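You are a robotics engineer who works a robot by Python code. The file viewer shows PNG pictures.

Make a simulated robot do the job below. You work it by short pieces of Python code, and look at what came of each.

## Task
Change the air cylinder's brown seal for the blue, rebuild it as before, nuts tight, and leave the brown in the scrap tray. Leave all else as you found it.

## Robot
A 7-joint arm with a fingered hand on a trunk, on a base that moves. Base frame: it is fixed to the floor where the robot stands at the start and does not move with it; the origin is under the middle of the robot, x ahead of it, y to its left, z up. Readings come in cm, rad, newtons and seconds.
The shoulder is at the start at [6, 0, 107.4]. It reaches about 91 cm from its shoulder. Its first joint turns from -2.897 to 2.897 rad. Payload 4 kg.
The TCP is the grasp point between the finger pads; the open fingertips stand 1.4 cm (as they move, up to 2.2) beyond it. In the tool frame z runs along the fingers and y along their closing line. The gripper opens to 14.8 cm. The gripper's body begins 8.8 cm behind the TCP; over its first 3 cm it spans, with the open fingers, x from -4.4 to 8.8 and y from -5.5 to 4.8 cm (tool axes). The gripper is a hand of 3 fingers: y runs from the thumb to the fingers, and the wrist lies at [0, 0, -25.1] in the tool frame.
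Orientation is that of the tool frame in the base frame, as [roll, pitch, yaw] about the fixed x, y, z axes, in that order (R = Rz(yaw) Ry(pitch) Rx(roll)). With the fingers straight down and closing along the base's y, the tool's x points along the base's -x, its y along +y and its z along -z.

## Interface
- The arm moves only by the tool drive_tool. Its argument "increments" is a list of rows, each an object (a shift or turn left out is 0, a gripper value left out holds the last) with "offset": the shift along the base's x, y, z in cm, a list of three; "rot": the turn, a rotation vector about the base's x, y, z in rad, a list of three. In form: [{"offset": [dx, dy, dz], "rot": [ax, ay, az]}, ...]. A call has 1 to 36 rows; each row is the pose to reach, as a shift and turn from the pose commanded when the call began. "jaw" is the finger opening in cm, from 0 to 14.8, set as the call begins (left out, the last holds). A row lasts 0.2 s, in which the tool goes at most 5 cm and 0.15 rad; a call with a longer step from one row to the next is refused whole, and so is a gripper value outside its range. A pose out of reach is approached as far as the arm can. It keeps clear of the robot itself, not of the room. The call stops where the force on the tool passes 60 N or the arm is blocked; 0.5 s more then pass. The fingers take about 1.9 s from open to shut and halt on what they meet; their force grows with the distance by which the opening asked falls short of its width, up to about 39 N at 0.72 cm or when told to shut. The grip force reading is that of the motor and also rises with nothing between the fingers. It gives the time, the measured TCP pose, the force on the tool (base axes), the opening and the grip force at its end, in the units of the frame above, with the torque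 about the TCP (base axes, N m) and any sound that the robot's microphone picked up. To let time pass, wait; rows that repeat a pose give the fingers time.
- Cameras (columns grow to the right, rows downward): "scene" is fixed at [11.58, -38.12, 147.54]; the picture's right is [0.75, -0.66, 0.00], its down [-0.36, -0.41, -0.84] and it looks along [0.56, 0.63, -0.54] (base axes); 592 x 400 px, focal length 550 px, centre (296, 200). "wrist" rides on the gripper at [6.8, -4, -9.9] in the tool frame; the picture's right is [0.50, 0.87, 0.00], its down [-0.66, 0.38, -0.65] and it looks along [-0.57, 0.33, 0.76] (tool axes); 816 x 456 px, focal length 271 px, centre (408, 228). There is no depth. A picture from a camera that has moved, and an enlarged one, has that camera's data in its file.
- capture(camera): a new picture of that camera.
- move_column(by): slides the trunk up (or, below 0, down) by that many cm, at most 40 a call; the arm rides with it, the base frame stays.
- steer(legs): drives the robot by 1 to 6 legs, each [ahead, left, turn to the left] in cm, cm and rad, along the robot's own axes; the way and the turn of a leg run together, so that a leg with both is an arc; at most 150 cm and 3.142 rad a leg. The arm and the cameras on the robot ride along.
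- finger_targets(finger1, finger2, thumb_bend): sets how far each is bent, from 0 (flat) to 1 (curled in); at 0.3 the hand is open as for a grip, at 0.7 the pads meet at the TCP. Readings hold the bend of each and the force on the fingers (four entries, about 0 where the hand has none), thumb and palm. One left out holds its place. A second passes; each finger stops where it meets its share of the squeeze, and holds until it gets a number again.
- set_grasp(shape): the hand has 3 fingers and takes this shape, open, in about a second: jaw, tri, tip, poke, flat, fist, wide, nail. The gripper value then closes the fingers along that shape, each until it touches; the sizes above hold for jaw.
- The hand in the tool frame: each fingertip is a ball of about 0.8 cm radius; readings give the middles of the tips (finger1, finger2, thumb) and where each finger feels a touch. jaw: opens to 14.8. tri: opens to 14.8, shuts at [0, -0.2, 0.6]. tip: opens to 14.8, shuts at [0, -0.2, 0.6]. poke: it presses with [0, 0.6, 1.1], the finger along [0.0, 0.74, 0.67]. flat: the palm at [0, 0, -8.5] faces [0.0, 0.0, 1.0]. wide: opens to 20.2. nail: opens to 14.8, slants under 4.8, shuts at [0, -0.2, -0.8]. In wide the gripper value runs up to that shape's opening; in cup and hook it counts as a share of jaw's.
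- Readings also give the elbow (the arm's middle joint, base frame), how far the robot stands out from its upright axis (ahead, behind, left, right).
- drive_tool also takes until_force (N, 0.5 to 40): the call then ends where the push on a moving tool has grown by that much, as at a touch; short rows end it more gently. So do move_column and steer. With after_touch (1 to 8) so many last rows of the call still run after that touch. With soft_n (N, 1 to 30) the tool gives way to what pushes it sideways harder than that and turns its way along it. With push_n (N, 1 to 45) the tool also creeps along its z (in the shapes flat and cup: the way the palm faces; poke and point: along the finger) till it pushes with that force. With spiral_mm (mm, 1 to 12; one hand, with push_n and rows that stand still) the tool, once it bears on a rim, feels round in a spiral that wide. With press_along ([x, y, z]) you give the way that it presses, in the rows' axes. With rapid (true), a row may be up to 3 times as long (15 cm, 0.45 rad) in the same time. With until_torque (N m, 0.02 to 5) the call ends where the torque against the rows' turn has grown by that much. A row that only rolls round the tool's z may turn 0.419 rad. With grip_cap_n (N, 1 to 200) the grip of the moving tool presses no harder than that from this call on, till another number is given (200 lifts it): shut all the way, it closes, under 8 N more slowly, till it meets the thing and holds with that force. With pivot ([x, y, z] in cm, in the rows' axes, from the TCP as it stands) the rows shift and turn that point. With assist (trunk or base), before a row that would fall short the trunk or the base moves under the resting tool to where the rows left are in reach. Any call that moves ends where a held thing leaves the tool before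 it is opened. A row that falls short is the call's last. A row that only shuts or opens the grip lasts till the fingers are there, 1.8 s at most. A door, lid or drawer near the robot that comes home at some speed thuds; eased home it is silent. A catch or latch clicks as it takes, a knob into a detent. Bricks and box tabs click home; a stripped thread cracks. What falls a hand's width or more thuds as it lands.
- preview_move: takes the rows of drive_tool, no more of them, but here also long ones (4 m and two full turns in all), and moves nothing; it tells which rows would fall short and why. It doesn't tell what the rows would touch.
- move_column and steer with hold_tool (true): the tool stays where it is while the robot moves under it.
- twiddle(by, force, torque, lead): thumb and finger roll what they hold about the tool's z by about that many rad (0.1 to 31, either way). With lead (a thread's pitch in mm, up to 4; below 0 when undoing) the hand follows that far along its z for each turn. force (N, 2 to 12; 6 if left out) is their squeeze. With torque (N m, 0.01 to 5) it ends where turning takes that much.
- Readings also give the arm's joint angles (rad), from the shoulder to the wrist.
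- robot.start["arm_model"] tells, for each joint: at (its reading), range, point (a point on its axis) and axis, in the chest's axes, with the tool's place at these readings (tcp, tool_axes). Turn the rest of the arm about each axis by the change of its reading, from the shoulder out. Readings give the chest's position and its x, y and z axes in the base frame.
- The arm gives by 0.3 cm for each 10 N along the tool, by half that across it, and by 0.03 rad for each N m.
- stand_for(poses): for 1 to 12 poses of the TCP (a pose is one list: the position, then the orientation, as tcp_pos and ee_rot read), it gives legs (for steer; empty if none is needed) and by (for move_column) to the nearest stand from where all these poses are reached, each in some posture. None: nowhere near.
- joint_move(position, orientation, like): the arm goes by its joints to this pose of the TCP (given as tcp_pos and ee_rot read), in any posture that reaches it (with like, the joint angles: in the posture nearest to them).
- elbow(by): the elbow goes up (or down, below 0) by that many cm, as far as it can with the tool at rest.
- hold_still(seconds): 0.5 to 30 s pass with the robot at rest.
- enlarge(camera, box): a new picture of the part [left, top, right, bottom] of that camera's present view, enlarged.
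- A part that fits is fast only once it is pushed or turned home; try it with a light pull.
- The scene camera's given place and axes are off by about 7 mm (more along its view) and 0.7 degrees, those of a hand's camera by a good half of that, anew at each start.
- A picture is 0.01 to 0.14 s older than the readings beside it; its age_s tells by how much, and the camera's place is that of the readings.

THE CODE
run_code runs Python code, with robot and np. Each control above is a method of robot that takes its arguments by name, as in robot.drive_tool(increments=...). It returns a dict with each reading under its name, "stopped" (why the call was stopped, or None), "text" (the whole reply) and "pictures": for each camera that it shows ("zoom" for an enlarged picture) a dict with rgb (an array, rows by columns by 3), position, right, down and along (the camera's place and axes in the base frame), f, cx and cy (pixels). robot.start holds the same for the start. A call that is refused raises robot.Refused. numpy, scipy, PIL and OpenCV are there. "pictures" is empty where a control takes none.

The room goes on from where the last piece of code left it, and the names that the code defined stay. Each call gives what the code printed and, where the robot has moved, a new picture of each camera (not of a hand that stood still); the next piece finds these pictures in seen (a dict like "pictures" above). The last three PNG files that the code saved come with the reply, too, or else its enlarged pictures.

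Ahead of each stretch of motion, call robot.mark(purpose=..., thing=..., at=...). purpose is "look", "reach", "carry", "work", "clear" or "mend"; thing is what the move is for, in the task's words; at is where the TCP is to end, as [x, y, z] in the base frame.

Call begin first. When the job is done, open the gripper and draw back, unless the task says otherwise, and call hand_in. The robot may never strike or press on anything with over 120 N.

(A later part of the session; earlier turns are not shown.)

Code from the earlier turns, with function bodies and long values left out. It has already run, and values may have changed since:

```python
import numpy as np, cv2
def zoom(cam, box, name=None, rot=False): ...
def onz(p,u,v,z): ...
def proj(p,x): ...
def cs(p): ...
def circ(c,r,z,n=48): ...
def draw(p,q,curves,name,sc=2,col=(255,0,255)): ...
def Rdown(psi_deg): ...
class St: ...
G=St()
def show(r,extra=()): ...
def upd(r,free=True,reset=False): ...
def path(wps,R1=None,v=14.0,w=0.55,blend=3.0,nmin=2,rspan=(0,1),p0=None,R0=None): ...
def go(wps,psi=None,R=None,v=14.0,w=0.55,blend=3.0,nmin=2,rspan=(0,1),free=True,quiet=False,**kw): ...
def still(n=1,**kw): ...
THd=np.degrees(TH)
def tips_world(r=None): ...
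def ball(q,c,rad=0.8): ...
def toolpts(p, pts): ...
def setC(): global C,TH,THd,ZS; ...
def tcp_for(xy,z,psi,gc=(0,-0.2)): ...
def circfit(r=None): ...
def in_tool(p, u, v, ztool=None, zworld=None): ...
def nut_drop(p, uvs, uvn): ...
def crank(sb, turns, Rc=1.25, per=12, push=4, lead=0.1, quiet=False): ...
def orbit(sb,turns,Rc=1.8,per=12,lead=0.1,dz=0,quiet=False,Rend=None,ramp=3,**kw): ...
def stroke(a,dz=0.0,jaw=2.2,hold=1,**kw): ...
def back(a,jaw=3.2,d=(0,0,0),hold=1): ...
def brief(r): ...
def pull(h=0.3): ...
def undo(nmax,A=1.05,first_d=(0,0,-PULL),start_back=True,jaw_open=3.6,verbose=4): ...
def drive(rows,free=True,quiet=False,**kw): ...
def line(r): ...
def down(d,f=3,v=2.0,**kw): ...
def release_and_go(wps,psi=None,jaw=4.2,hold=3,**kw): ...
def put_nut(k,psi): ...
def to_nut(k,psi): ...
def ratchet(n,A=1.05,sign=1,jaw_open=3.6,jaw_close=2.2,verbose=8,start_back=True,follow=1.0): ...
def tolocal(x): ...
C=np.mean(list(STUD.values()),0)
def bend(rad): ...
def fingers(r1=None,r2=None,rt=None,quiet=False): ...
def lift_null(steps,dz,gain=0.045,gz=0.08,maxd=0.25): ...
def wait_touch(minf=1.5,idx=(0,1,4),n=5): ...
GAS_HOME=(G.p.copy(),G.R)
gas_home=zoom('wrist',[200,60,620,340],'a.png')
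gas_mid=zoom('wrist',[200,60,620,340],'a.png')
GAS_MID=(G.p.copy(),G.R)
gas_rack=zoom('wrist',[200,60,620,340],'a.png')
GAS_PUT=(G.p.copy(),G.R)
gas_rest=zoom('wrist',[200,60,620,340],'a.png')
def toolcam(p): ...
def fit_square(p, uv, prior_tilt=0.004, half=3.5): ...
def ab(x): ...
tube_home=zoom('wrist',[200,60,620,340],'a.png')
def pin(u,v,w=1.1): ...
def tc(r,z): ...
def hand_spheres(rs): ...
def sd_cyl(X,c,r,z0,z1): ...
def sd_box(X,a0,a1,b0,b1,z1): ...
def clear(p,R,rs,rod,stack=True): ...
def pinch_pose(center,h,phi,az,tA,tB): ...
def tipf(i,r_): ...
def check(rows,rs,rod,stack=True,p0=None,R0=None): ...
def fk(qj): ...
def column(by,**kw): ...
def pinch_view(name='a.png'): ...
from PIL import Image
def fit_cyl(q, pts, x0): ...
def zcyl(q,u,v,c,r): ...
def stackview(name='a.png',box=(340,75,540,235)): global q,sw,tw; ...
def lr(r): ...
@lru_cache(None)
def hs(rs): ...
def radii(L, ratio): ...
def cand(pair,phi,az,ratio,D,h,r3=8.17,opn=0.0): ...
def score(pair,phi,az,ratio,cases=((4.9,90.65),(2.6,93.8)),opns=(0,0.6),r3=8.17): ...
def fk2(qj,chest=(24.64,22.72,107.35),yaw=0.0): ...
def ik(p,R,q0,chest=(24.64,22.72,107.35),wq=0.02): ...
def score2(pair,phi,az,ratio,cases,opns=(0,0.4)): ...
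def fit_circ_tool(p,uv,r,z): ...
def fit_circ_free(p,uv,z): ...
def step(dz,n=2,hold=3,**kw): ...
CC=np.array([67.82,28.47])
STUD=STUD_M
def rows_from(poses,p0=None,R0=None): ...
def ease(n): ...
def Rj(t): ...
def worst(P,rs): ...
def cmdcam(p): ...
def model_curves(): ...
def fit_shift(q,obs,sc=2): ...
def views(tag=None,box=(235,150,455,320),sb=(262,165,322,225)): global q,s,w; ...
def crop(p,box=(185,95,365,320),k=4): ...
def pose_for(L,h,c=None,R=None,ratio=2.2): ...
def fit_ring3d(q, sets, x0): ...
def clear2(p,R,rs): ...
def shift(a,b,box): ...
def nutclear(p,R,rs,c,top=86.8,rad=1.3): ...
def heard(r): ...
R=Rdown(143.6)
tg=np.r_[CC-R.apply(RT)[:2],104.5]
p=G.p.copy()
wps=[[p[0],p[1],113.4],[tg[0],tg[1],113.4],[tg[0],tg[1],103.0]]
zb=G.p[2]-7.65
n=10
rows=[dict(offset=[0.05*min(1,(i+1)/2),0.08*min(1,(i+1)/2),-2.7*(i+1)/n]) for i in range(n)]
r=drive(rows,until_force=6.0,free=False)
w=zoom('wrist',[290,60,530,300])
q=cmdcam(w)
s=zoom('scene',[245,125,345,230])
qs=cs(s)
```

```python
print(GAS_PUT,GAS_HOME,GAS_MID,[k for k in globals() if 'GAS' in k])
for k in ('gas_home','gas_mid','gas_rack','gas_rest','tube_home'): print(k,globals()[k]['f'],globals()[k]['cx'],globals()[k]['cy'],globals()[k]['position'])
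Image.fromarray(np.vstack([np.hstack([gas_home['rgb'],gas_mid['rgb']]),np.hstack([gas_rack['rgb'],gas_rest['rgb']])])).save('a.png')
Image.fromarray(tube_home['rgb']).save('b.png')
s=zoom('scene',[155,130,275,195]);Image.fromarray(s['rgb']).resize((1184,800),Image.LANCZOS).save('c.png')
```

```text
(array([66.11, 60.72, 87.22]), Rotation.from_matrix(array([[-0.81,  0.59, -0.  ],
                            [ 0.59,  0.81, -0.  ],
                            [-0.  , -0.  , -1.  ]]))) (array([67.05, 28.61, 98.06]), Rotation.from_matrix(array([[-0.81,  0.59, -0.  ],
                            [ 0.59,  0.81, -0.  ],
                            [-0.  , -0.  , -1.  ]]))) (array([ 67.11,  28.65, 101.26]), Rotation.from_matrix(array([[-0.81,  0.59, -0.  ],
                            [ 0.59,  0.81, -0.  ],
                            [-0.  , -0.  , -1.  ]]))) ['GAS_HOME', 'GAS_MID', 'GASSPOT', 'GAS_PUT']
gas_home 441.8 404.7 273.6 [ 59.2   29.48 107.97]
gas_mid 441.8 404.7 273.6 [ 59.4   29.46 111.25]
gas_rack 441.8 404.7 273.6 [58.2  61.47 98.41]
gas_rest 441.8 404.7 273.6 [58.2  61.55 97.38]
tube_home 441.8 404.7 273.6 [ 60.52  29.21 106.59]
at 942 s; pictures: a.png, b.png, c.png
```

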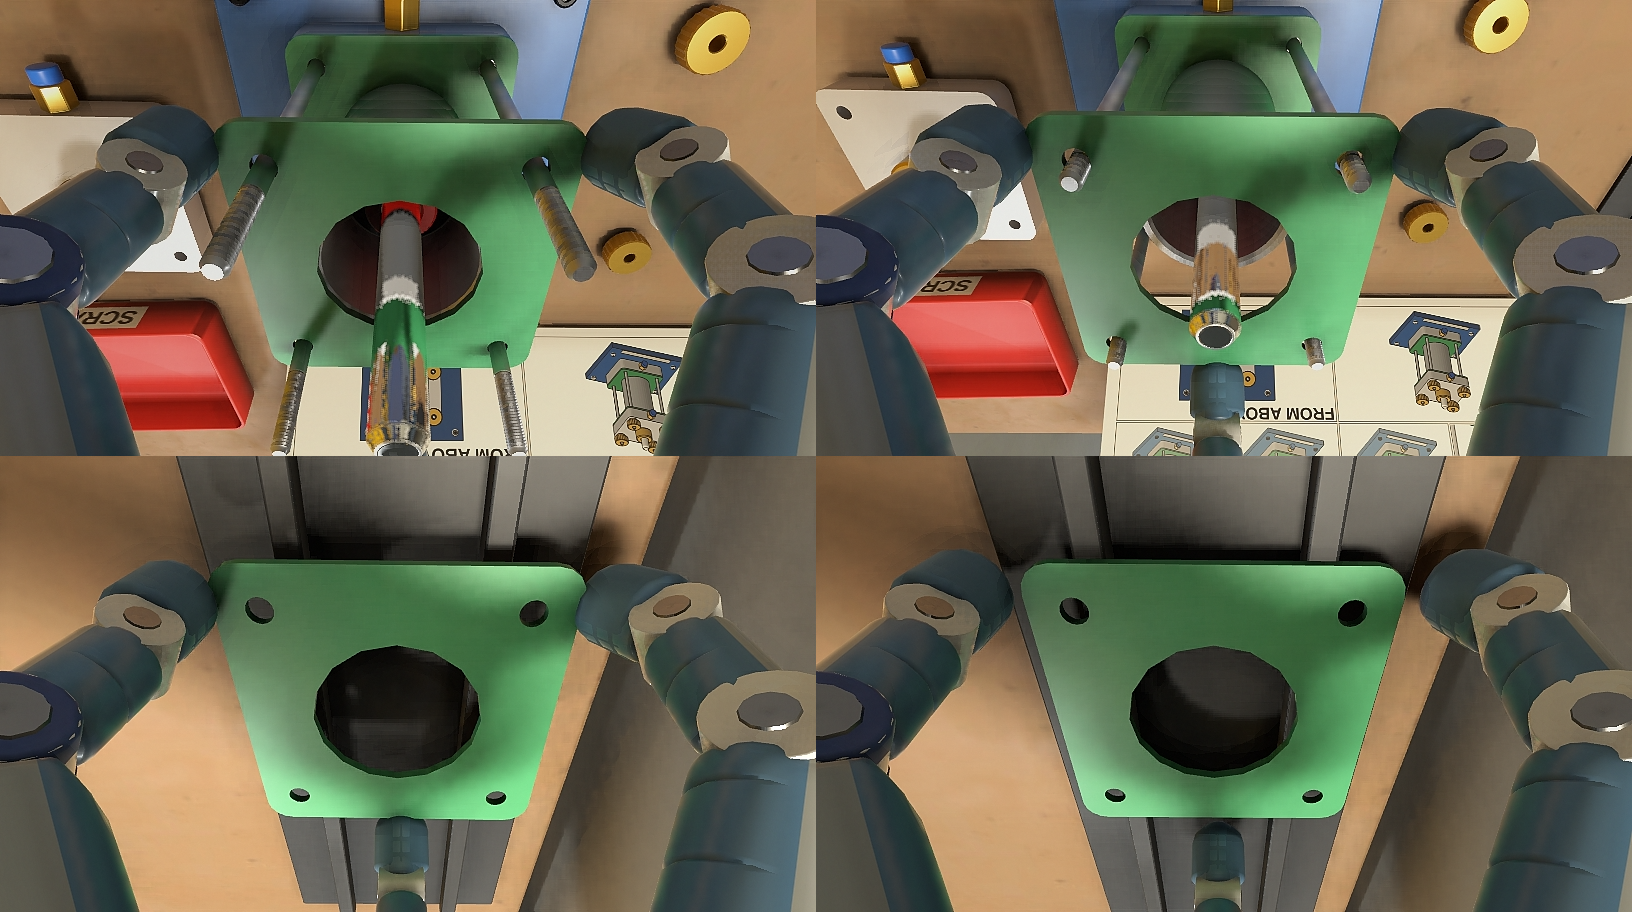

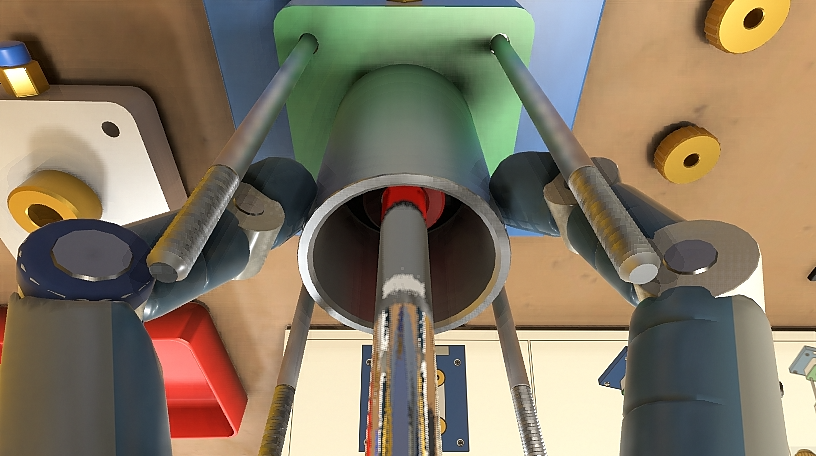

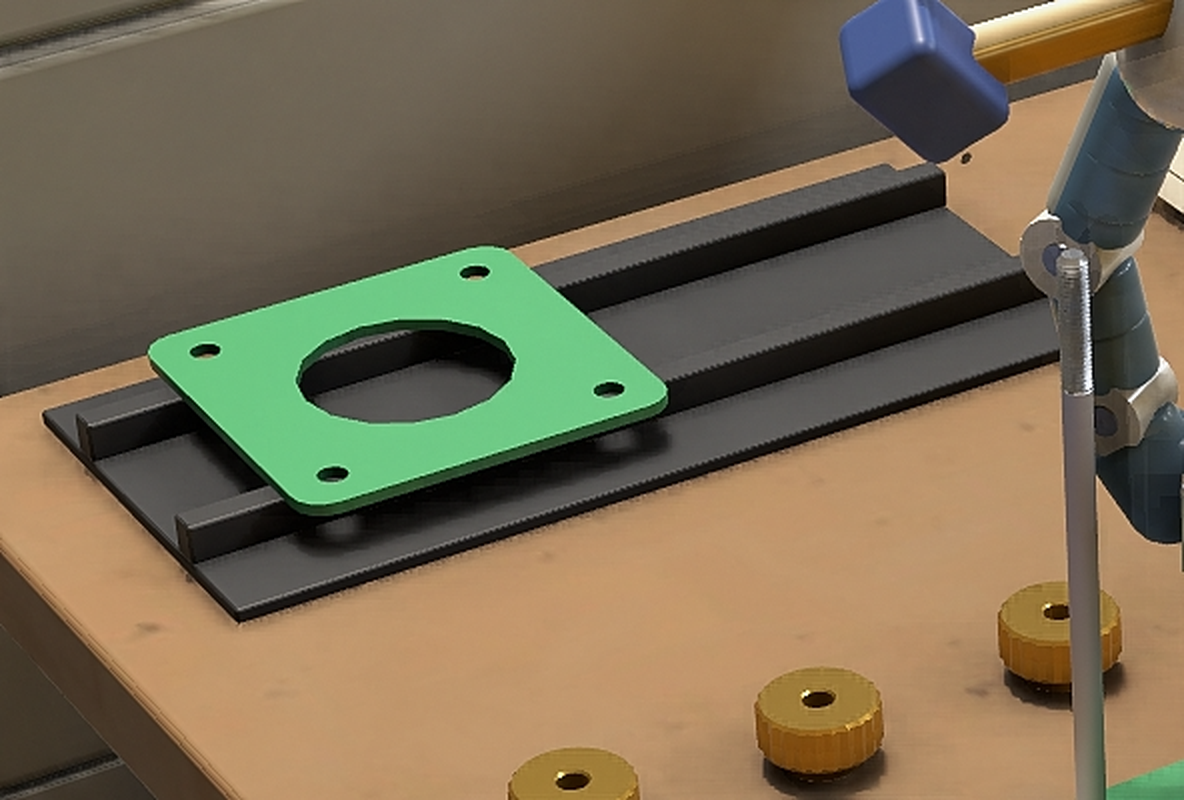

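```python
for z in (96.6,98,100,102): print(z,[clear2(np.array([68.37,28.45,z]),G.R,(r_,r_,r_))['ties'] for r_ in (4.3,5.2,6.0,6.7)])
robot.mark(purpose='clear',thing='tube',at=[68.4,28.5,106.0])
r=still(2,jaw=7.6,free=False,quiet=True,grip_cap_n=8)
print(line(r))
gp=GAS_PUT[0].copy()
robot.mark(purpose='reach',thing='top gasket',at=[float(x) for x in gp])
p=G.p.copy()
r=go([[p[0],p[1],107.6],[gp[0],gp[1],104.0],[gp[0],gp[1],90.0]],R=GAS_PUT[1],v=14,blend=[2.2,8],jaw=12.0)
w=zoom('wrist',[160,60,660,340]);q=cmdcam(w)
Image.fromarray(w['rgb']).resize((1632,912),Image.LANCZOS).save('a.png')
s=zoom('scene',[245,125,345,230]);Image.fromarray(s['rgb']).resize((1184,800),Image.LANCZOS).save('b.png')
```

```text
96.6 [(0.38, 'f2l1'), (0.6, 'f2l2'), (0.73, 'f2l0'), (0.79, 'f2l0')]
98 [(0.38, 'f2l1'), (0.6, 'f2l2'), (0.88, 'f2l2'), (1.12, 'f2l1')]
100 [(0.38, 'f2l1'), (0.6, 'f2l2'), (0.88, 'f2l2'), (1.25, 'f2l1')]
102 [(0.65, 'f0l2'), (0.63, 'f2l2'), (0.88, 'f2l2'), (1.28, 'f2l2')]
t=943.8 p=[68.32, 28.5, 96.45] cmd=[68.45 28.59 96.6 ] rpy=[179.7   0.3 143.7] F=[0.3, -0.2, -0.1] T=[-0.01, 0.02, 0.02] gap=7.64 ff=[0.0, 0.0, 0.0, 0.0] tips=[[4.0, 2.33, 0.5], [-3.97, 2.28, 0.57], [0.04, -4.6, 0.55]] j7=-0.731 mean force=[-0.04, -0.13, 0.12]
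t=948.4 p=[66.24, 60.8, 89.86] cmd=[66.15 60.74 89.95] rpy=[179.8   0.3 143.7] F=[-0.2, 1.0, 0.8] T=[0.03, -0.02, 0.01] gap=11.95 ff=[0.0, 0.1, 0.1, 0.0] tips=[[5.9, 3.35, 0.55], [-5.9, 3.43, 0.61], [-0.01, -6.79, 0.59]] j7=0.086
at 948 s; pictures: scene, wrist, a.png, b.png
```

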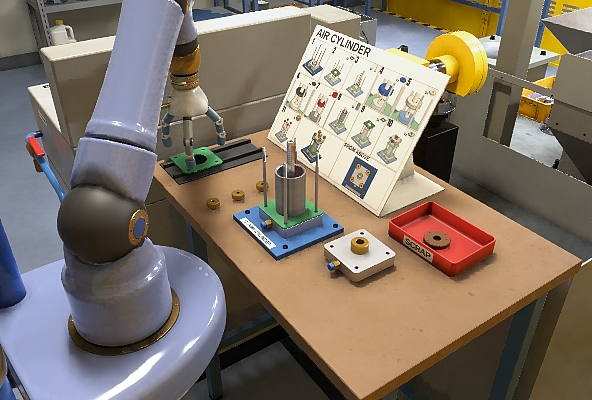

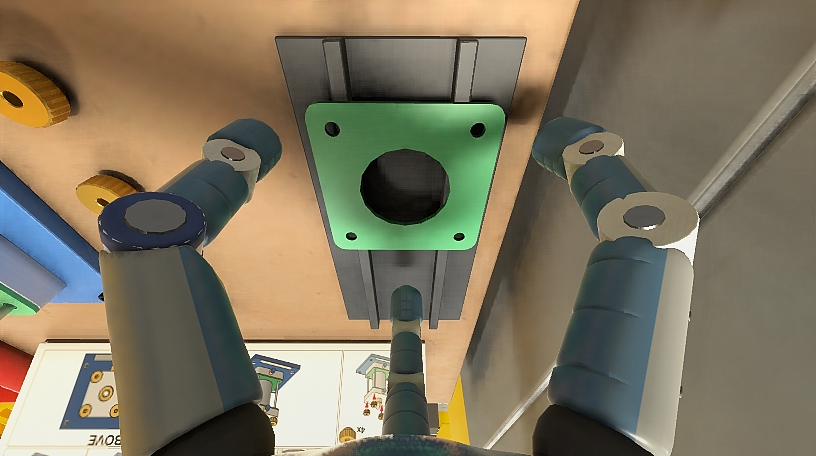

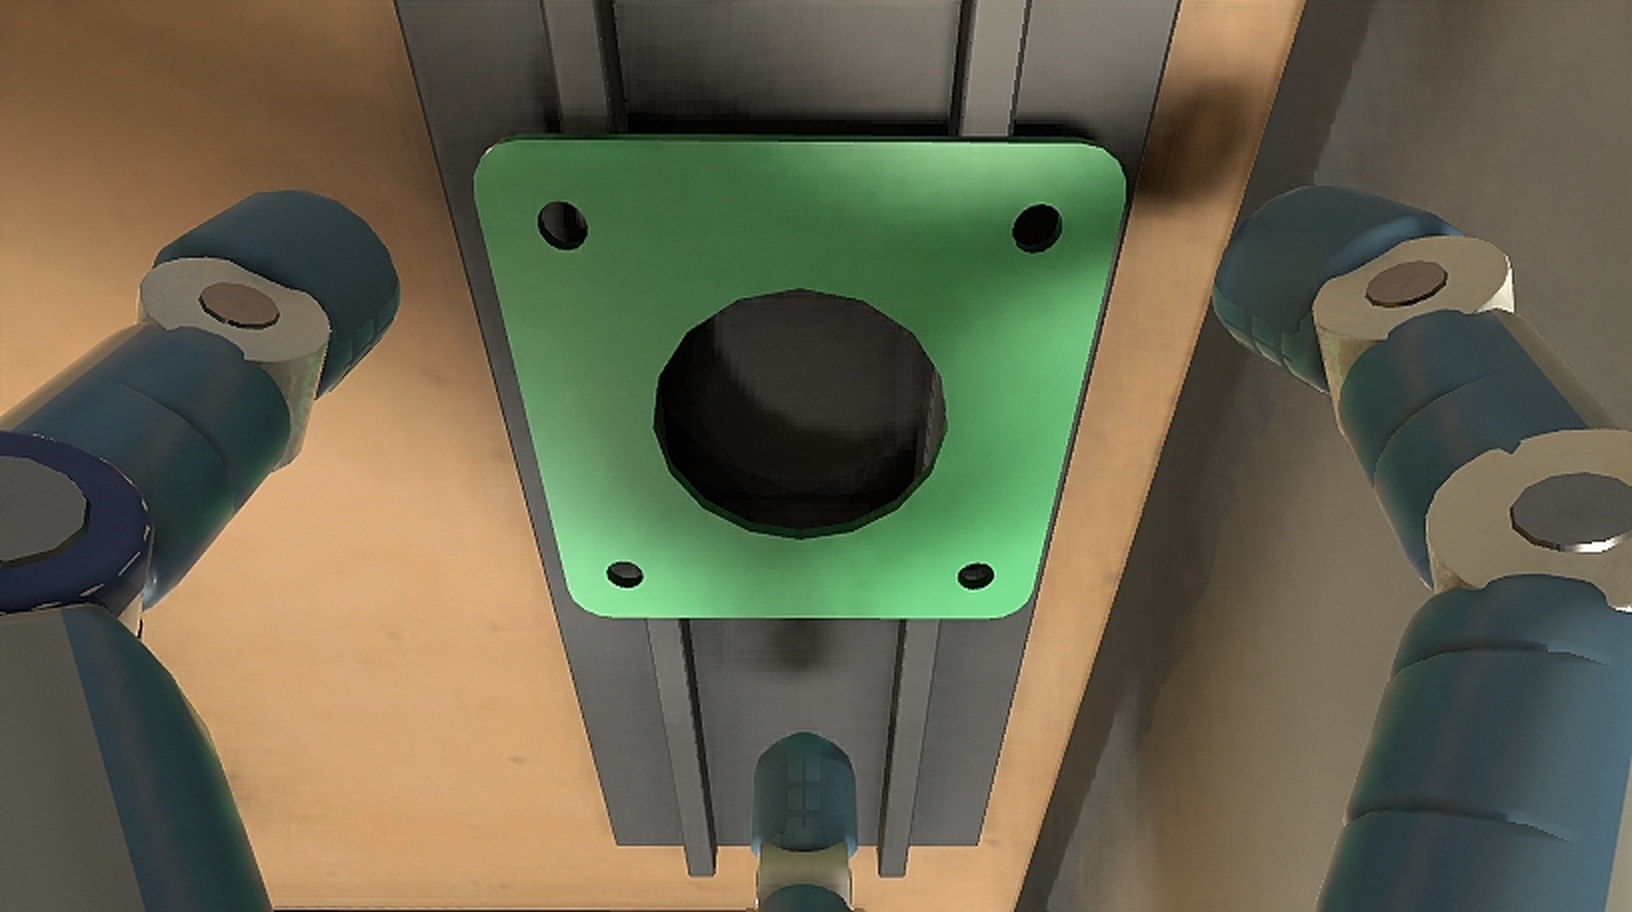

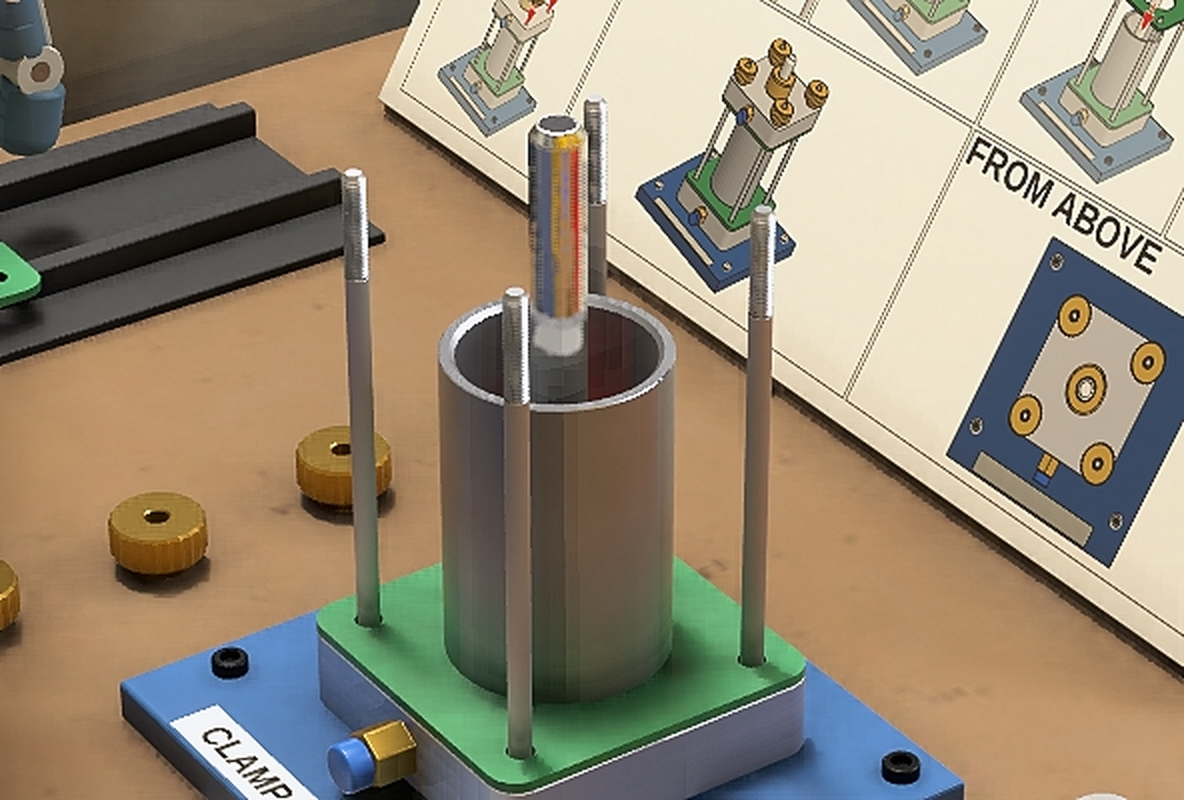

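```python
uv=[(563/2,226/2),(1037/2,228/2),(625/2,574/2),(976/2,576/2)]
for u,v in uv: print(onz(q,u,v,86.75))
for nm,pic,uv_ in (('now',w,uv),('rest',gas_rest,[(258,155),(536,157),(299,339),(496,340)]),('home',gas_home,[(263,167),(537,171),(302,346),(498,348)]),('mid',gas_mid,[(260,160),(535,163),(303,343),(496,345)])):
    try: print(nm,fit_square(pic,uv_))
    except Exception as e: print(nm,e)
```

```text
[62.65 57.51 86.75]
[63.47 64.53 86.75]
[69.65 56.69 86.75]
[70.5  63.71 86.75]
now (281.5, 113.0)
rest (258, 155)
home (263, 167)
mid (260, 160)
at 948 s; pictures: none, as the robot has not moved
```

```python
K=['F','L','R','B']
FS={}
for nm,pic,uv_ in (('now',w,uv),('rest',gas_rest,[(258,155),(536,157),(299,339),(496,340)]),('home',gas_home,[(263,167),(537,171),(302,346),(498,348)]),('mid',gas_mid,[(260,160),(535,163),(303,343),(496,345)])):
    x,e=fit_square(pic,{k:np.array(p_) for k,p_ in zip(K,uv_)});FS[nm]=x;print(nm,x[:3],np.degrees(x[3:]),e)
```

```text
now [-0.34  0.1   3.07] [150.38  -0.     0.02] 0.3215789100866573
rest [-0.44  0.08  0.44] [150.57  -0.01  -0.02] 0.13440723890869322
home [-0.68  0.3   0.36] [150.69  -0.11   0.02] 0.8889629096452154
mid [-0.57  0.19  0.43] [150.37  -0.23  -0.09] 2.1026368626659178
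at 948 s; pictures: none, as the robot has not moved
```

```python
d=G.R.apply(FS['now'][:3]-np.array([-0.52,0.24,0.45]));print(d)
tgt=G.p+d
r=go([[tgt[0],tgt[1],G.p[2]-0.8],tgt],v=4,blend=0.5,until_force=3)
w=zoom('wrist',[160,60,660,340]);q=cmdcam(w)
Image.fromarray(w['rgb']).resize((1632,912),Image.LANCZOS).save('a.png')
```

```text
[-0.22 -0.01 -2.62]
t=949.8 p=[65.81, 60.75, 87.23] cmd=[65.9  60.74 87.31] rpy=[179.8   0.3 143.7] F=[-0.2, 0.7, -0.3] T=[-0.02, 0.01, 0.01] gap=11.95 ff=[0.1, 0.0, 0.0, 0.1] tips=[[5.9, 3.35, 0.55], [-5.9, 3.43, 0.61], [-0.01, -6.79, 0.59]] j7=0.103
at 950 s; pictures: scene, wrist, a.png
```

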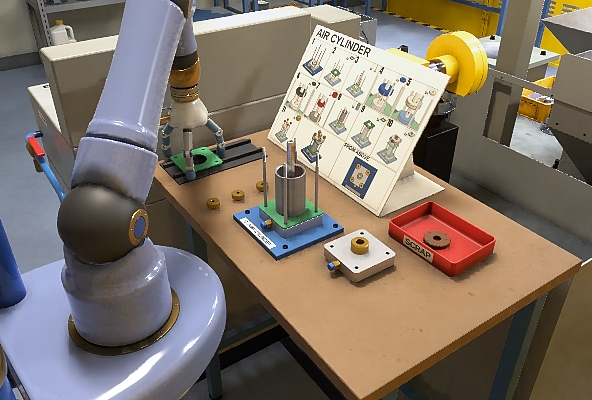

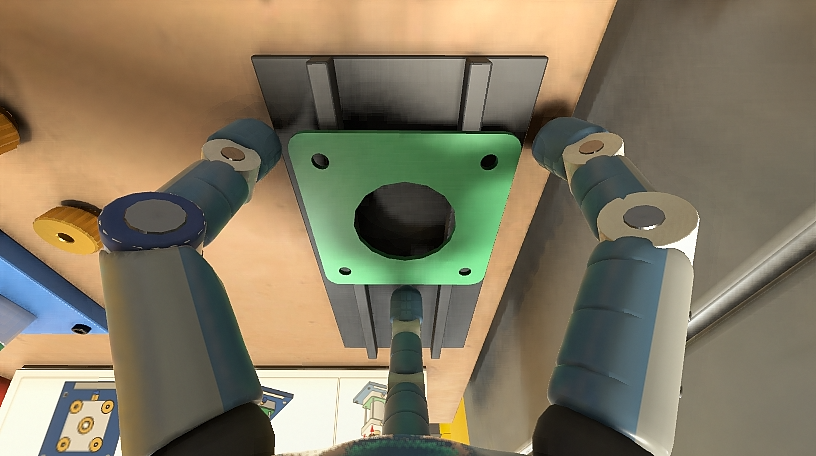

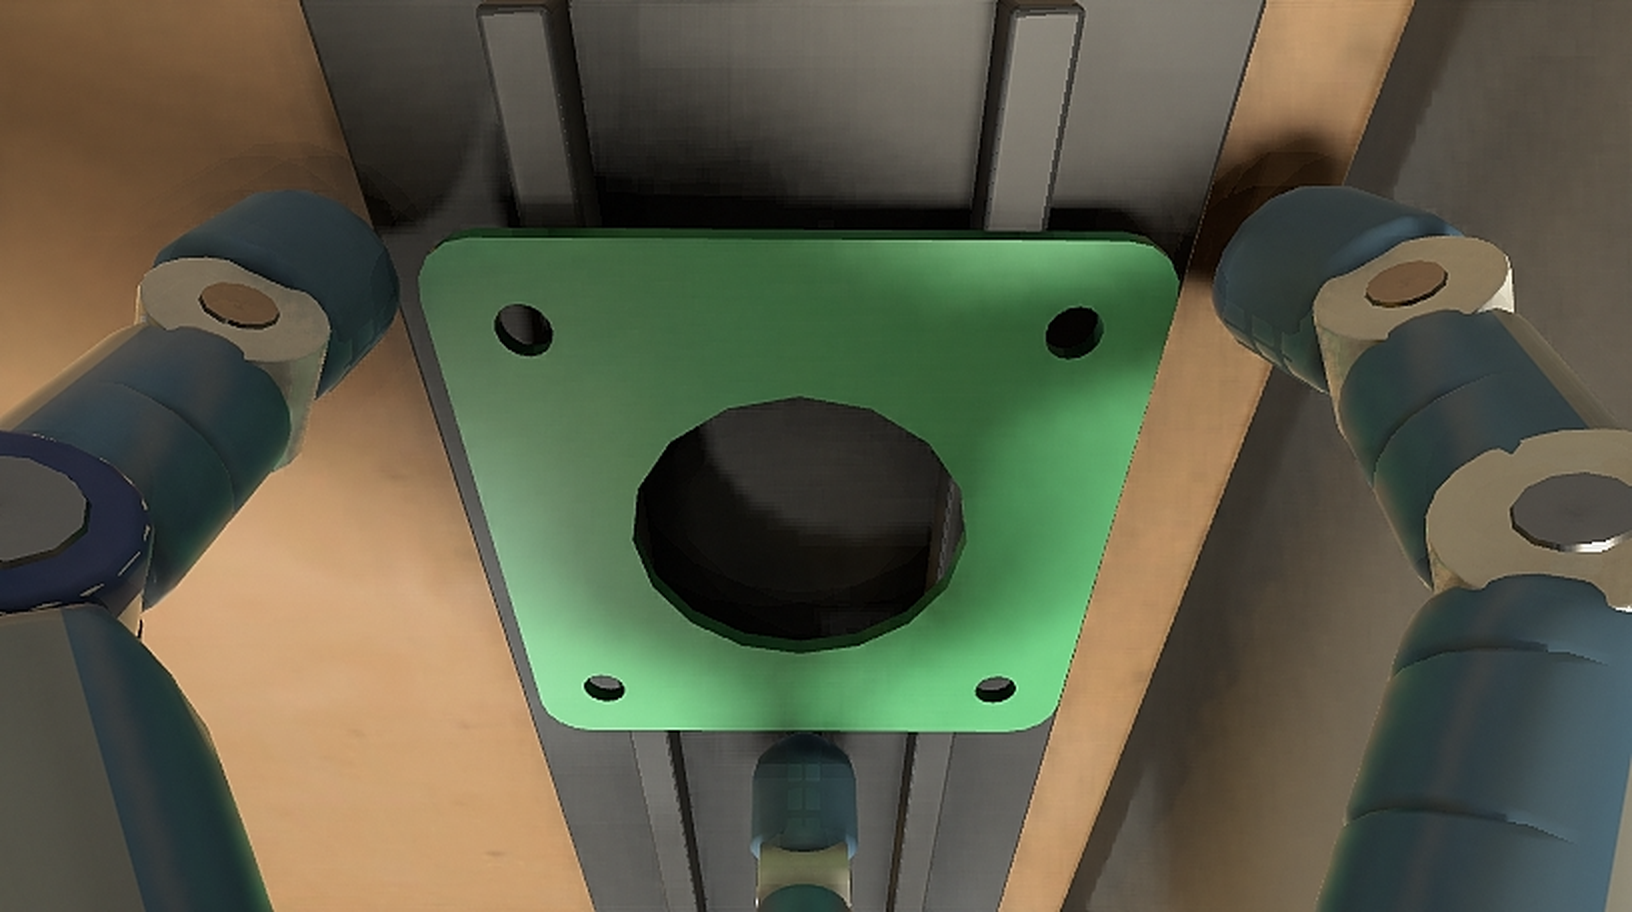

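```python
uv=[(524/2,330/2),(1074/2,332/2),(604/2,688/2),(995/2,689/2)]
x,e=fit_square(w,{k:np.array(p_) for k,p_ in zip(K,uv)});print(x[:3],np.degrees(x[3:]),e)
r=fingers(5.7,5.7,5.7);ok=wait_touch();print(ok,line(G.last))
if ok:
    robot.mark(purpose='carry',thing='top gasket',at=[67.1,28.6,98.1])
    r=go([G.p+[0,0,2.0]],v=2.5,free=False)
w=zoom('wrist',[160,60,660,340]);q=cmdcam(w)
Image.fromarray(w['rgb']).resize((1632,912),Image.LANCZOS).save('a.png')
s=zoom('scene',[155,120,245,185]);Image.fromarray(s['rgb']).resize((1184,800),Image.LANCZOS).save('b.png')
```

```text
[-0.62  0.26  0.41] [150.39   0.03   0.02] 0.22377633978879885
t=951.1 p=[65.81, 60.76, 87.26] cmd=[65.9  60.74 87.31] rpy=[179.8   0.3 143.7] F=[-0.1, 0.2, -0.1] T=[-0.03, -0.02, 0.03] gap=9.28 ff=[1.0, 0.4, 1.0, 0.0] tips=[[5.44, 3.09, 0.58], [-5.42, 3.09, 0.6], [-0.02, -6.22, 0.62]] j7=0.103 mean force=[-0.08, 0.02, -0.03] touch=[[5.07, 2.59, 0.62], [-4.72, 2.71, 0.68], [0.34, -5.55, 0.59]] 1.7 [0.4, 0.41, 0.41]
t=952.0 p=[65.81, 60.76, 87.25] cmd=[65.9  60.74 87.31] rpy=[179.7   0.3 143.7] F=[0.5, -0.2, -0.2] T=[0.0, -0.01, 0.01] gap=9.11 ff=[3.5, 3.5, 4.3, 0.1] tips=[[5.24, 3.27, 0.54], [-5.13, 3.05, 0.59], [0.0, -5.9, 0.63]] j7=0.103 mean force=[0.3, 0.04, 0.13] touch=[[4.97, 2.75, 0.61], [-4.68, 2.81, 0.58], [0.33, -5.31, 0.56]]
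True t=952.0 p=[65.81, 60.76, 87.25] cmd=[65.9  60.74 87.31] rpy=[179.7   0.3 143.7] F=[0.5, -0.2, -0.2] T=[0.0, -0.01, 0.01] gap=9.11 ff=[3.5, 3.5, 4.3, 0.1] tips=[[5.24, 3.27, 0.54], [-5.13, 3.05, 0.59], [0.0, -5.9, 0.63]] j7=0.103 mean force=[0.3, 0.04, 0.13] touch=[[4.97, 2.75, 0.61], [-4.68, 2.81, 0.58], [0.33, -5.31, 0.56]]
t=953.1 p=[65.85, 60.74, 89.28] cmd=[65.9  60.74 89.31] rpy=[179.7   0.3 143.7] F=[-0.4, -1.2, -0.7] T=[-0.01, 0.03, -0.01] gap=9.07 ff=[4.0, 2.9, 5.0, 0.0] tips=[[5.54, 3.19, 0.5], [-5.06, 3.08, 0.56], [0.0, -5.9, 0.63]] j7=0.091 touch=[[5.11, 2.63, 0.58], [-4.56, 2.79, 0.56], [0.34, -5.41, 0.62]]
at 953 s; pictures: scene, wrist, a.png, b.png
```

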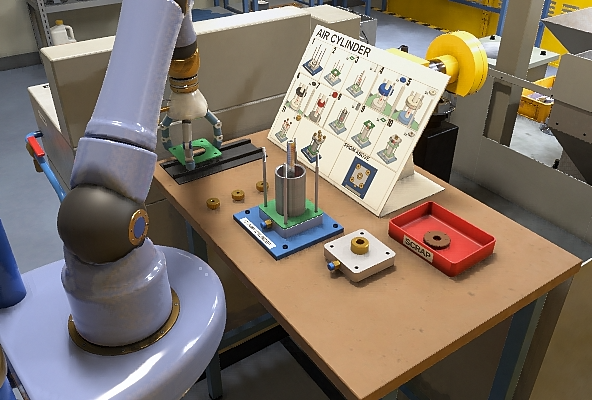

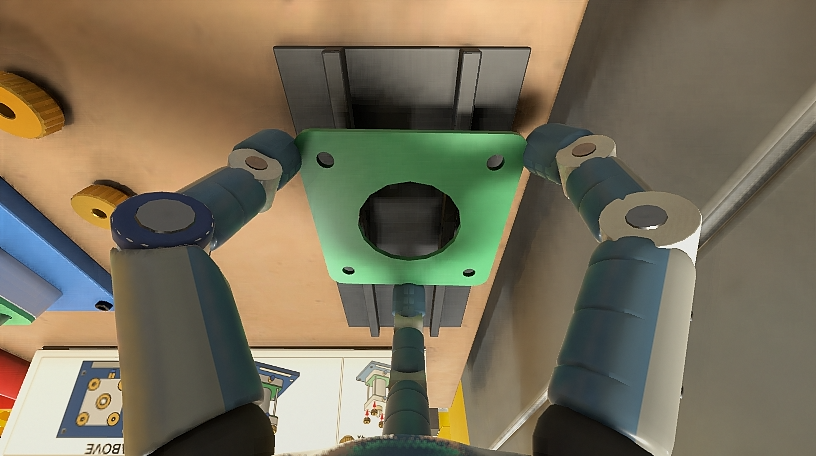

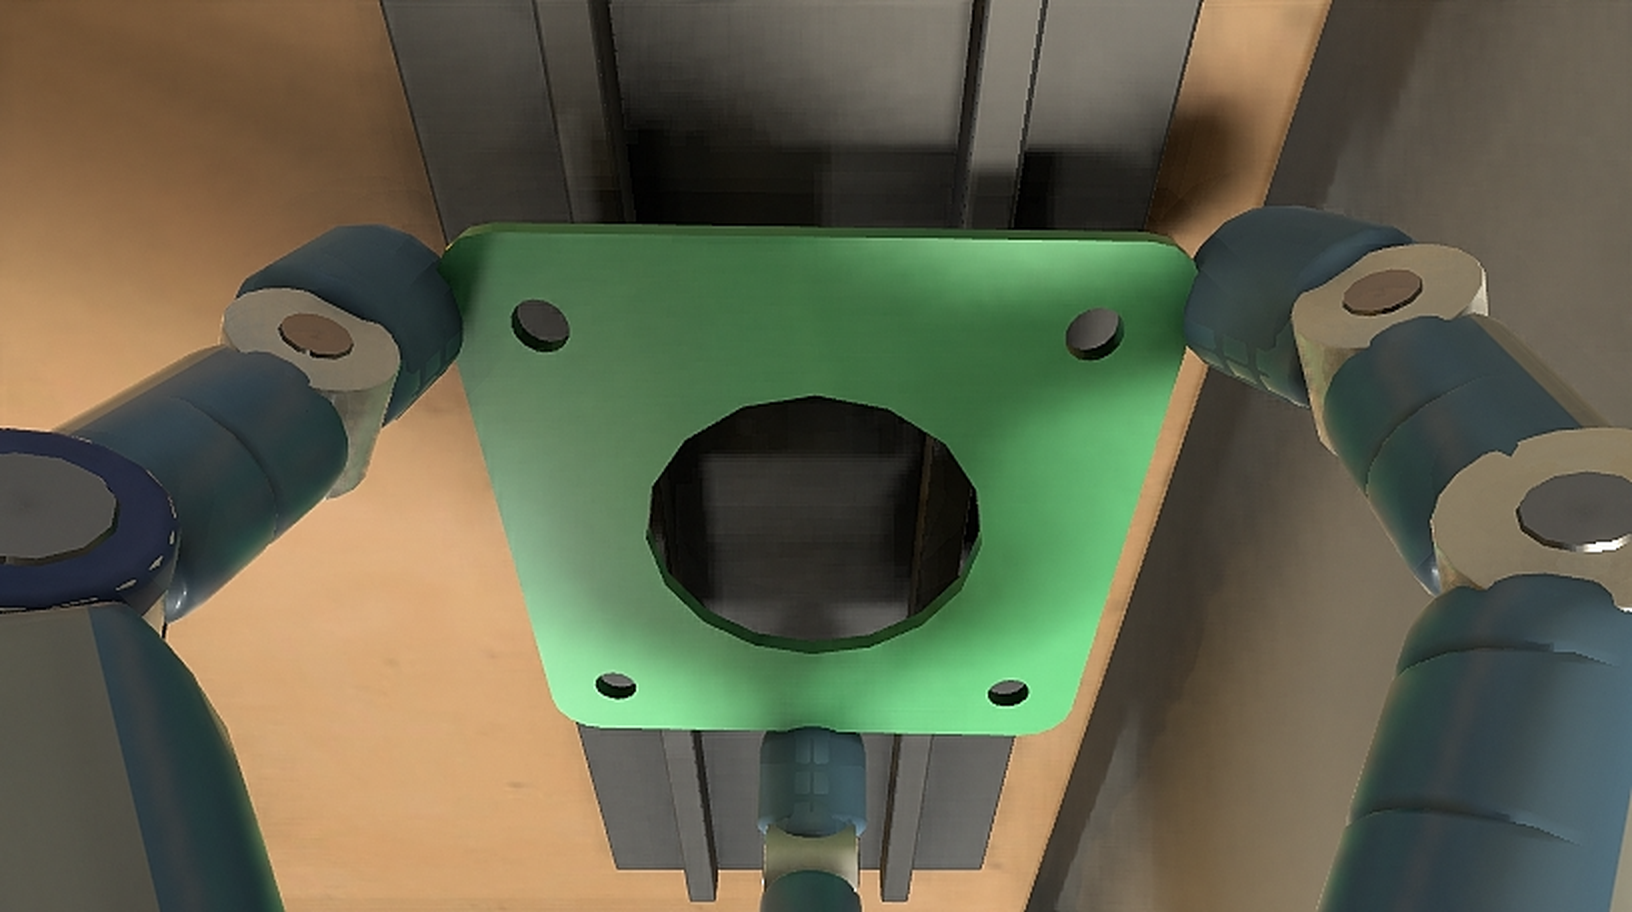

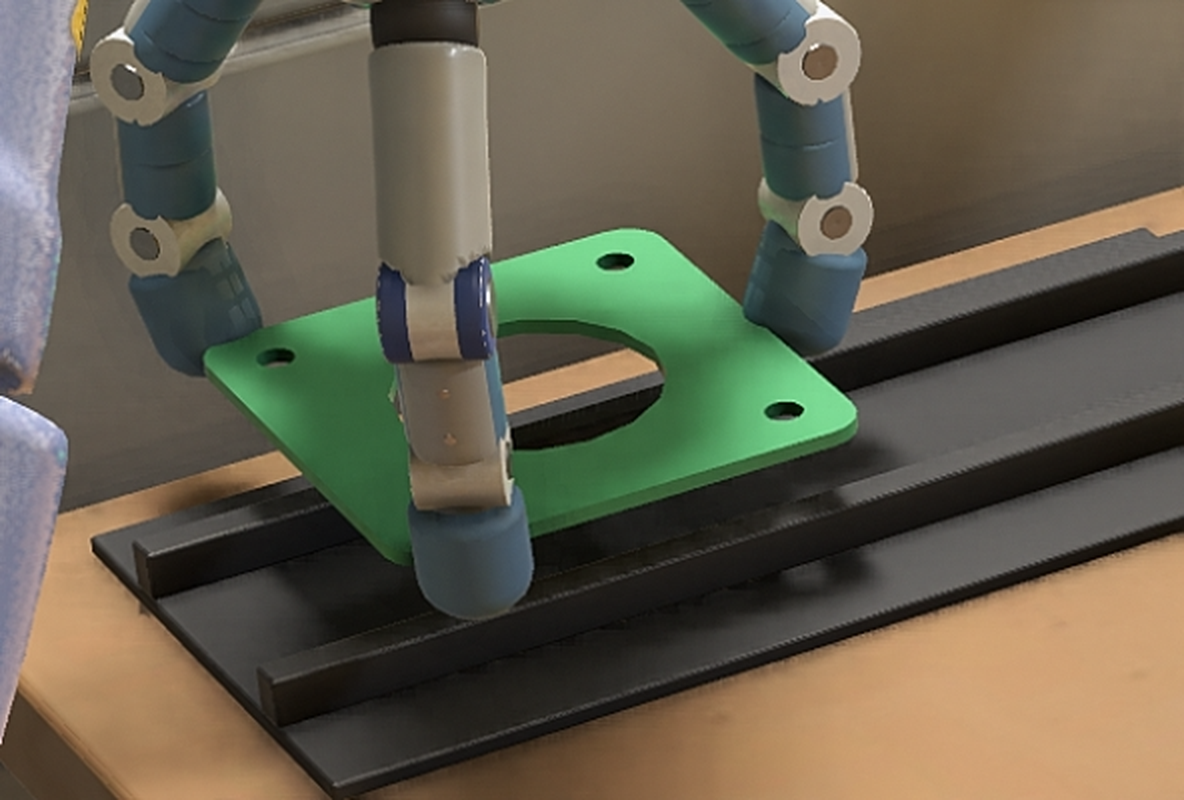

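```python
uv=[(541/2,325/2),(1095/2,334/2),(616/2,686/2),(1008/2,692/2)]
xg,e=fit_square(w,{k:np.array(p_) for k,p_ in zip(K,uv)});print(xg[:3],np.degrees(xg[3:]),e)
# psi such that the gasket's a-axis is along ex: world yaw of the a-axis = psi - yaw_tool
psi=THd+np.degrees(xg[3]) if 'THd' in globals() else None;print(psi)
R=Rdown(psi);tg=np.r_[CC-R.apply(xg[:3])[:2],103.1];print(tg)
p=G.p.copy()
r=go([[p[0],p[1],106.8],[tg[0],tg[1],106.3],tg],R=R,v=10,blend=[10,1.3])
w=zoom('wrist',[240,90,580,310]);q=cmdcam(w)
draw(w,q,[circ(STUD[k],0.17,101.72,16) for k in STUD],'a.png',2)
s=zoom('scene',[245,115,345,190]);Image.fromarray(s['rgb']).resize((1184,800),Image.LANCZOS).save('b.png')
```

```text
[-0.46  0.43  0.36] [150.82  -0.1    0.11] 0.7349233926854026
144.22404589245605
[ 67.2   28.39 103.1 ]
t=958.5 p=[67.04, 28.53, 102.94] cmd=[ 67.16  28.42 103.07] rpy=[179.9   0.  144.2] F=[0.8, -1.2, -0.4] T=[-0.03, -0.05, -0.01] gap=9.07 ff=[4.1, 2.5, 4.8, 0.0] tips=[[5.54, 3.19, 0.5], [-5.06, 3.08, 0.56], [0.0, -5.9, 0.63]] j7=-0.771 touch=[[5.27, 2.63, 0.65], [-4.47, 2.8, 0.57], [0.3, -5.34, 0.65]]
at 959 s; pictures: scene, wrist, a.png, b.png
```

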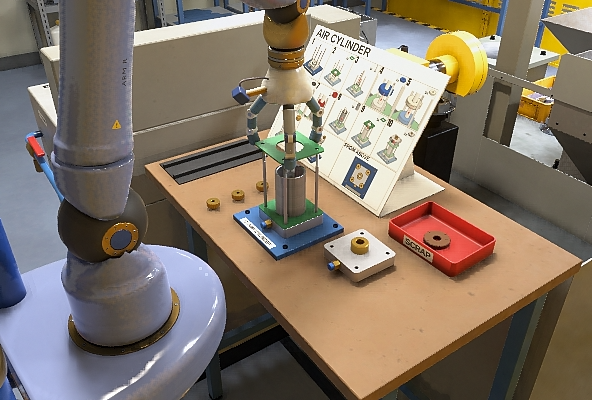

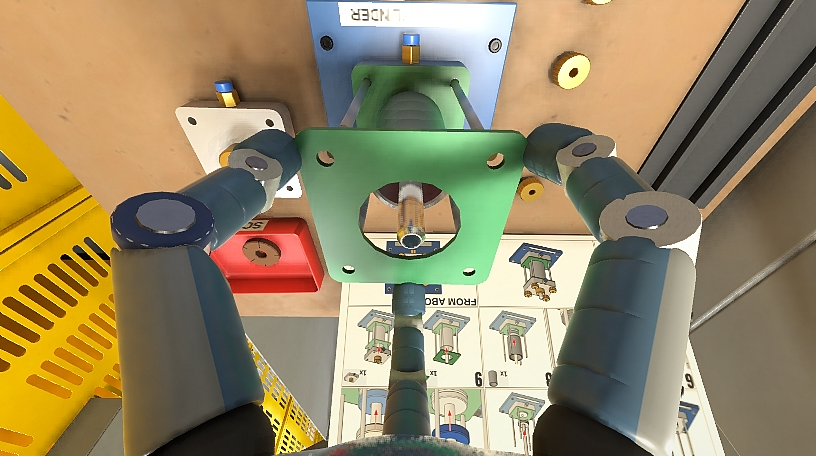

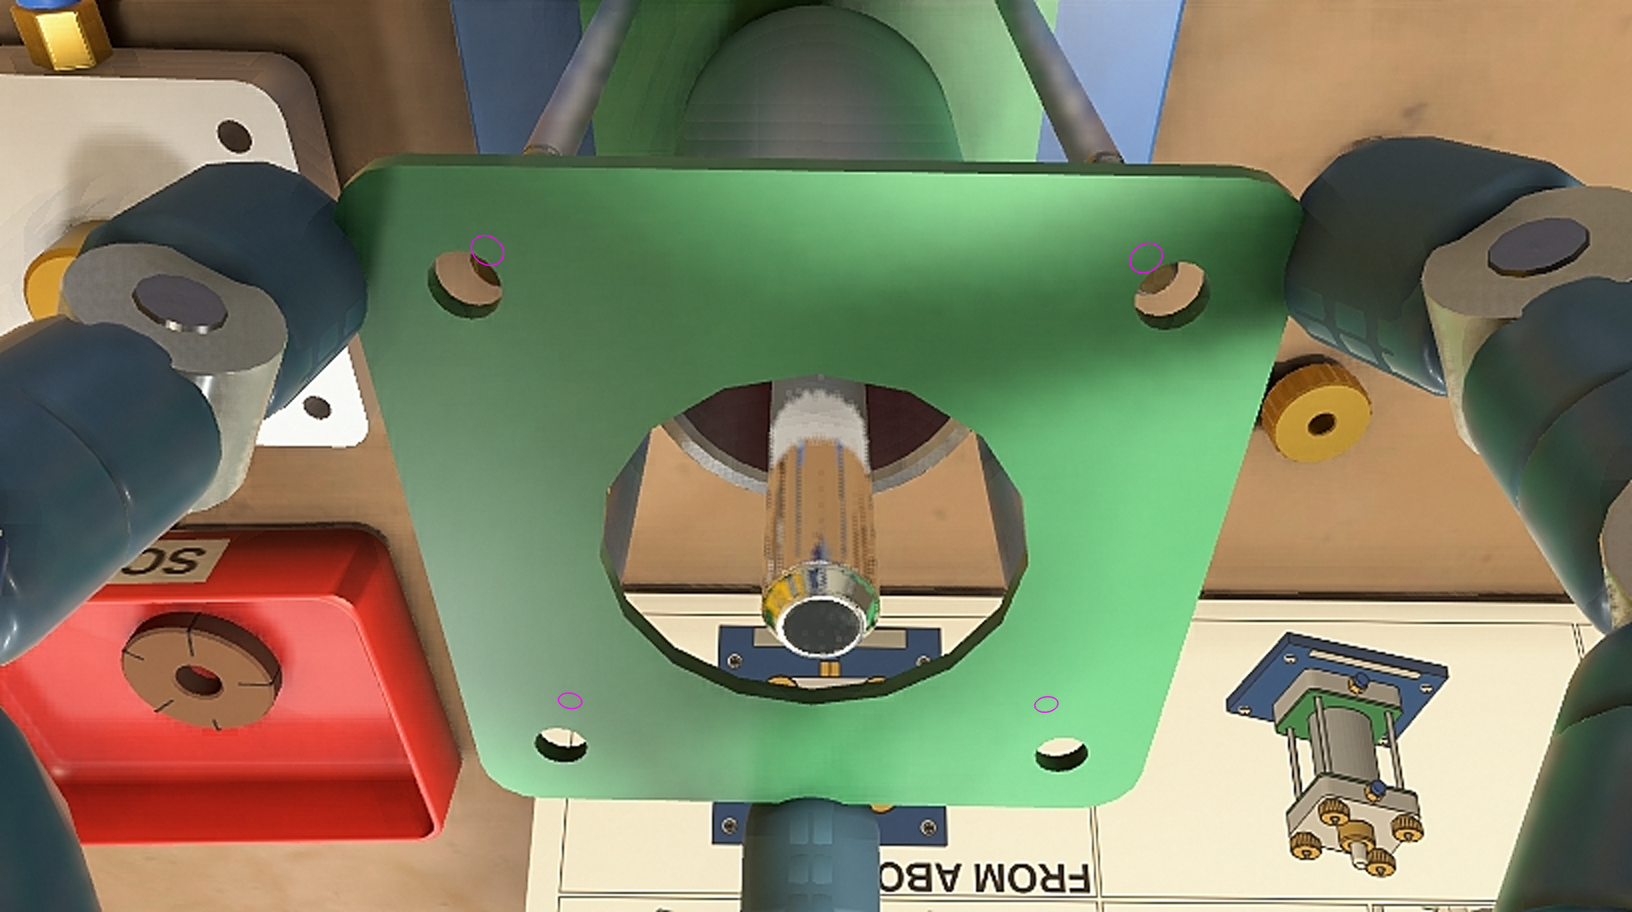

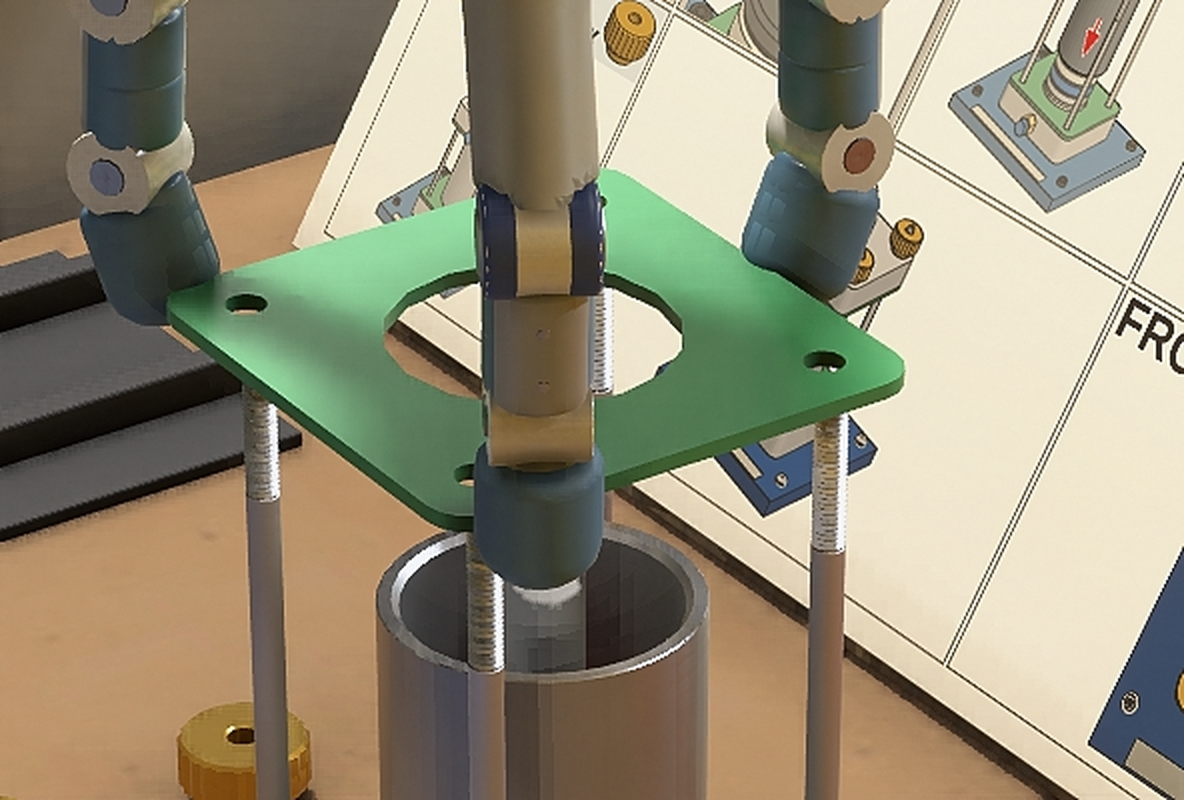

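```python
uv=[(465/2,285/2),(1172/2,295/2),(561/2,744/2),(1061/2,754/2)]
xg,e=fit_square(w,{k:np.array(p_) for k,p_ in zip(K,uv)});print(xg[:3],np.degrees(xg[3:]),e)
for zt in (-0.35,-0.45,-0.55): print('rod top in tool',zt,in_tool(w,822/2,625/2,zt), 'in base rel',G.R.apply(in_tool(w,822/2,625/2,zt)-xg[:3]))
qs=cs(s)
hL=np.array([246,302])/2;hR=np.array([824,359])/2
for z in (102.5,102.6,102.7):
    print(z,onz(qs,*hL,z)[:2],onz(qs,*hR,z)[:2])
for nm,(u,v) in {'L':(262,498),'F':(486,669),'R':(827,550),'B':(603,390)}.items(): print(nm,onz(qs,u/2,v/2,99.0)[:2],STUD[nm],proj(qs,[*STUD[nm],99.0])*2,proj(qs,[*STUD[nm],102.6])*2)
print(G.p,G.last['tcp_pos'])
```

```text
[-0.42  0.4   0.37] [150.77  -0.16   0.21] 1.5207728131573504
rod top in tool -0.35 [-0.72  0.68 -0.35] in base rel [0.41 0.05 0.72]
rod top in tool -0.45 [-0.64  0.63 -0.45] in base rel [0.32 0.05 0.82]
rod top in tool -0.55 [-0.56  0.58 -0.55] in base rel [0.22 0.06 0.92]
102.5 [64.9 32.7] [70.89 24.76]
102.6 [64.79 32.55] [70.76 24.62]
102.7 [64.67 32.39] [70.63 24.48]
L [64.7  32.19] [64.75 32.35] [257.95 493.75] [251.02 306.61]
F [63.91 25.25] [63.94 25.4 ] [481.46 664.68] [478.82 471.45]
R [70.81 24.49] [70.89 24.59] [826.52 545.92] [830.91 356.88]
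B [71.72 31.33] [71.7  31.54] [594.05 385.95] [593.78 202.81]
[ 67.16  28.42 103.07] [67.04, 28.53, 102.94]
at 959 s; pictures: none, as the robot has not moved
```

```python
zs=[0.05,0.2,0.4,0.6,0.8,1.0,1.25,1.5,1.8]
rows=[dict(offset=[0.2*min(1,(i+1)/1.5),0.02*min(1,(i+1)/1.5),-z]) for i,z in enumerate(zs)]
r=drive(rows,until_force=2.0,free=False)
w=zoom('wrist',[240,90,580,310]);q=cmdcam(w)
draw(w,q,[],'a.png',2)
s=zoom('scene',[245,115,345,190]);Image.fromarray(s['rgb']).resize((1184,800),Image.LANCZOS).save('b.png')
```

```text
t=960.7 p=[67.33, 28.31, 101.14] cmd=[ 67.36  28.44 101.27] rpy=[179.9   0.  144.2] F=[0.5, 1.1, 0.5] T=[0.0, 0.02, -0.02] gap=9.09 ff=[4.2, 2.5, 4.6, 0.0] tips=[[5.54, 3.19, 0.5], [-5.06, 3.08, 0.56], [0.02, -5.91, 0.7]] j7=-0.766 touch=[[5.22, 2.64, 0.51], [-4.49, 2.67, 0.62], [0.27, -5.35, 0.61]]
at 961 s; pictures: scene, wrist, a.png, b.png
```

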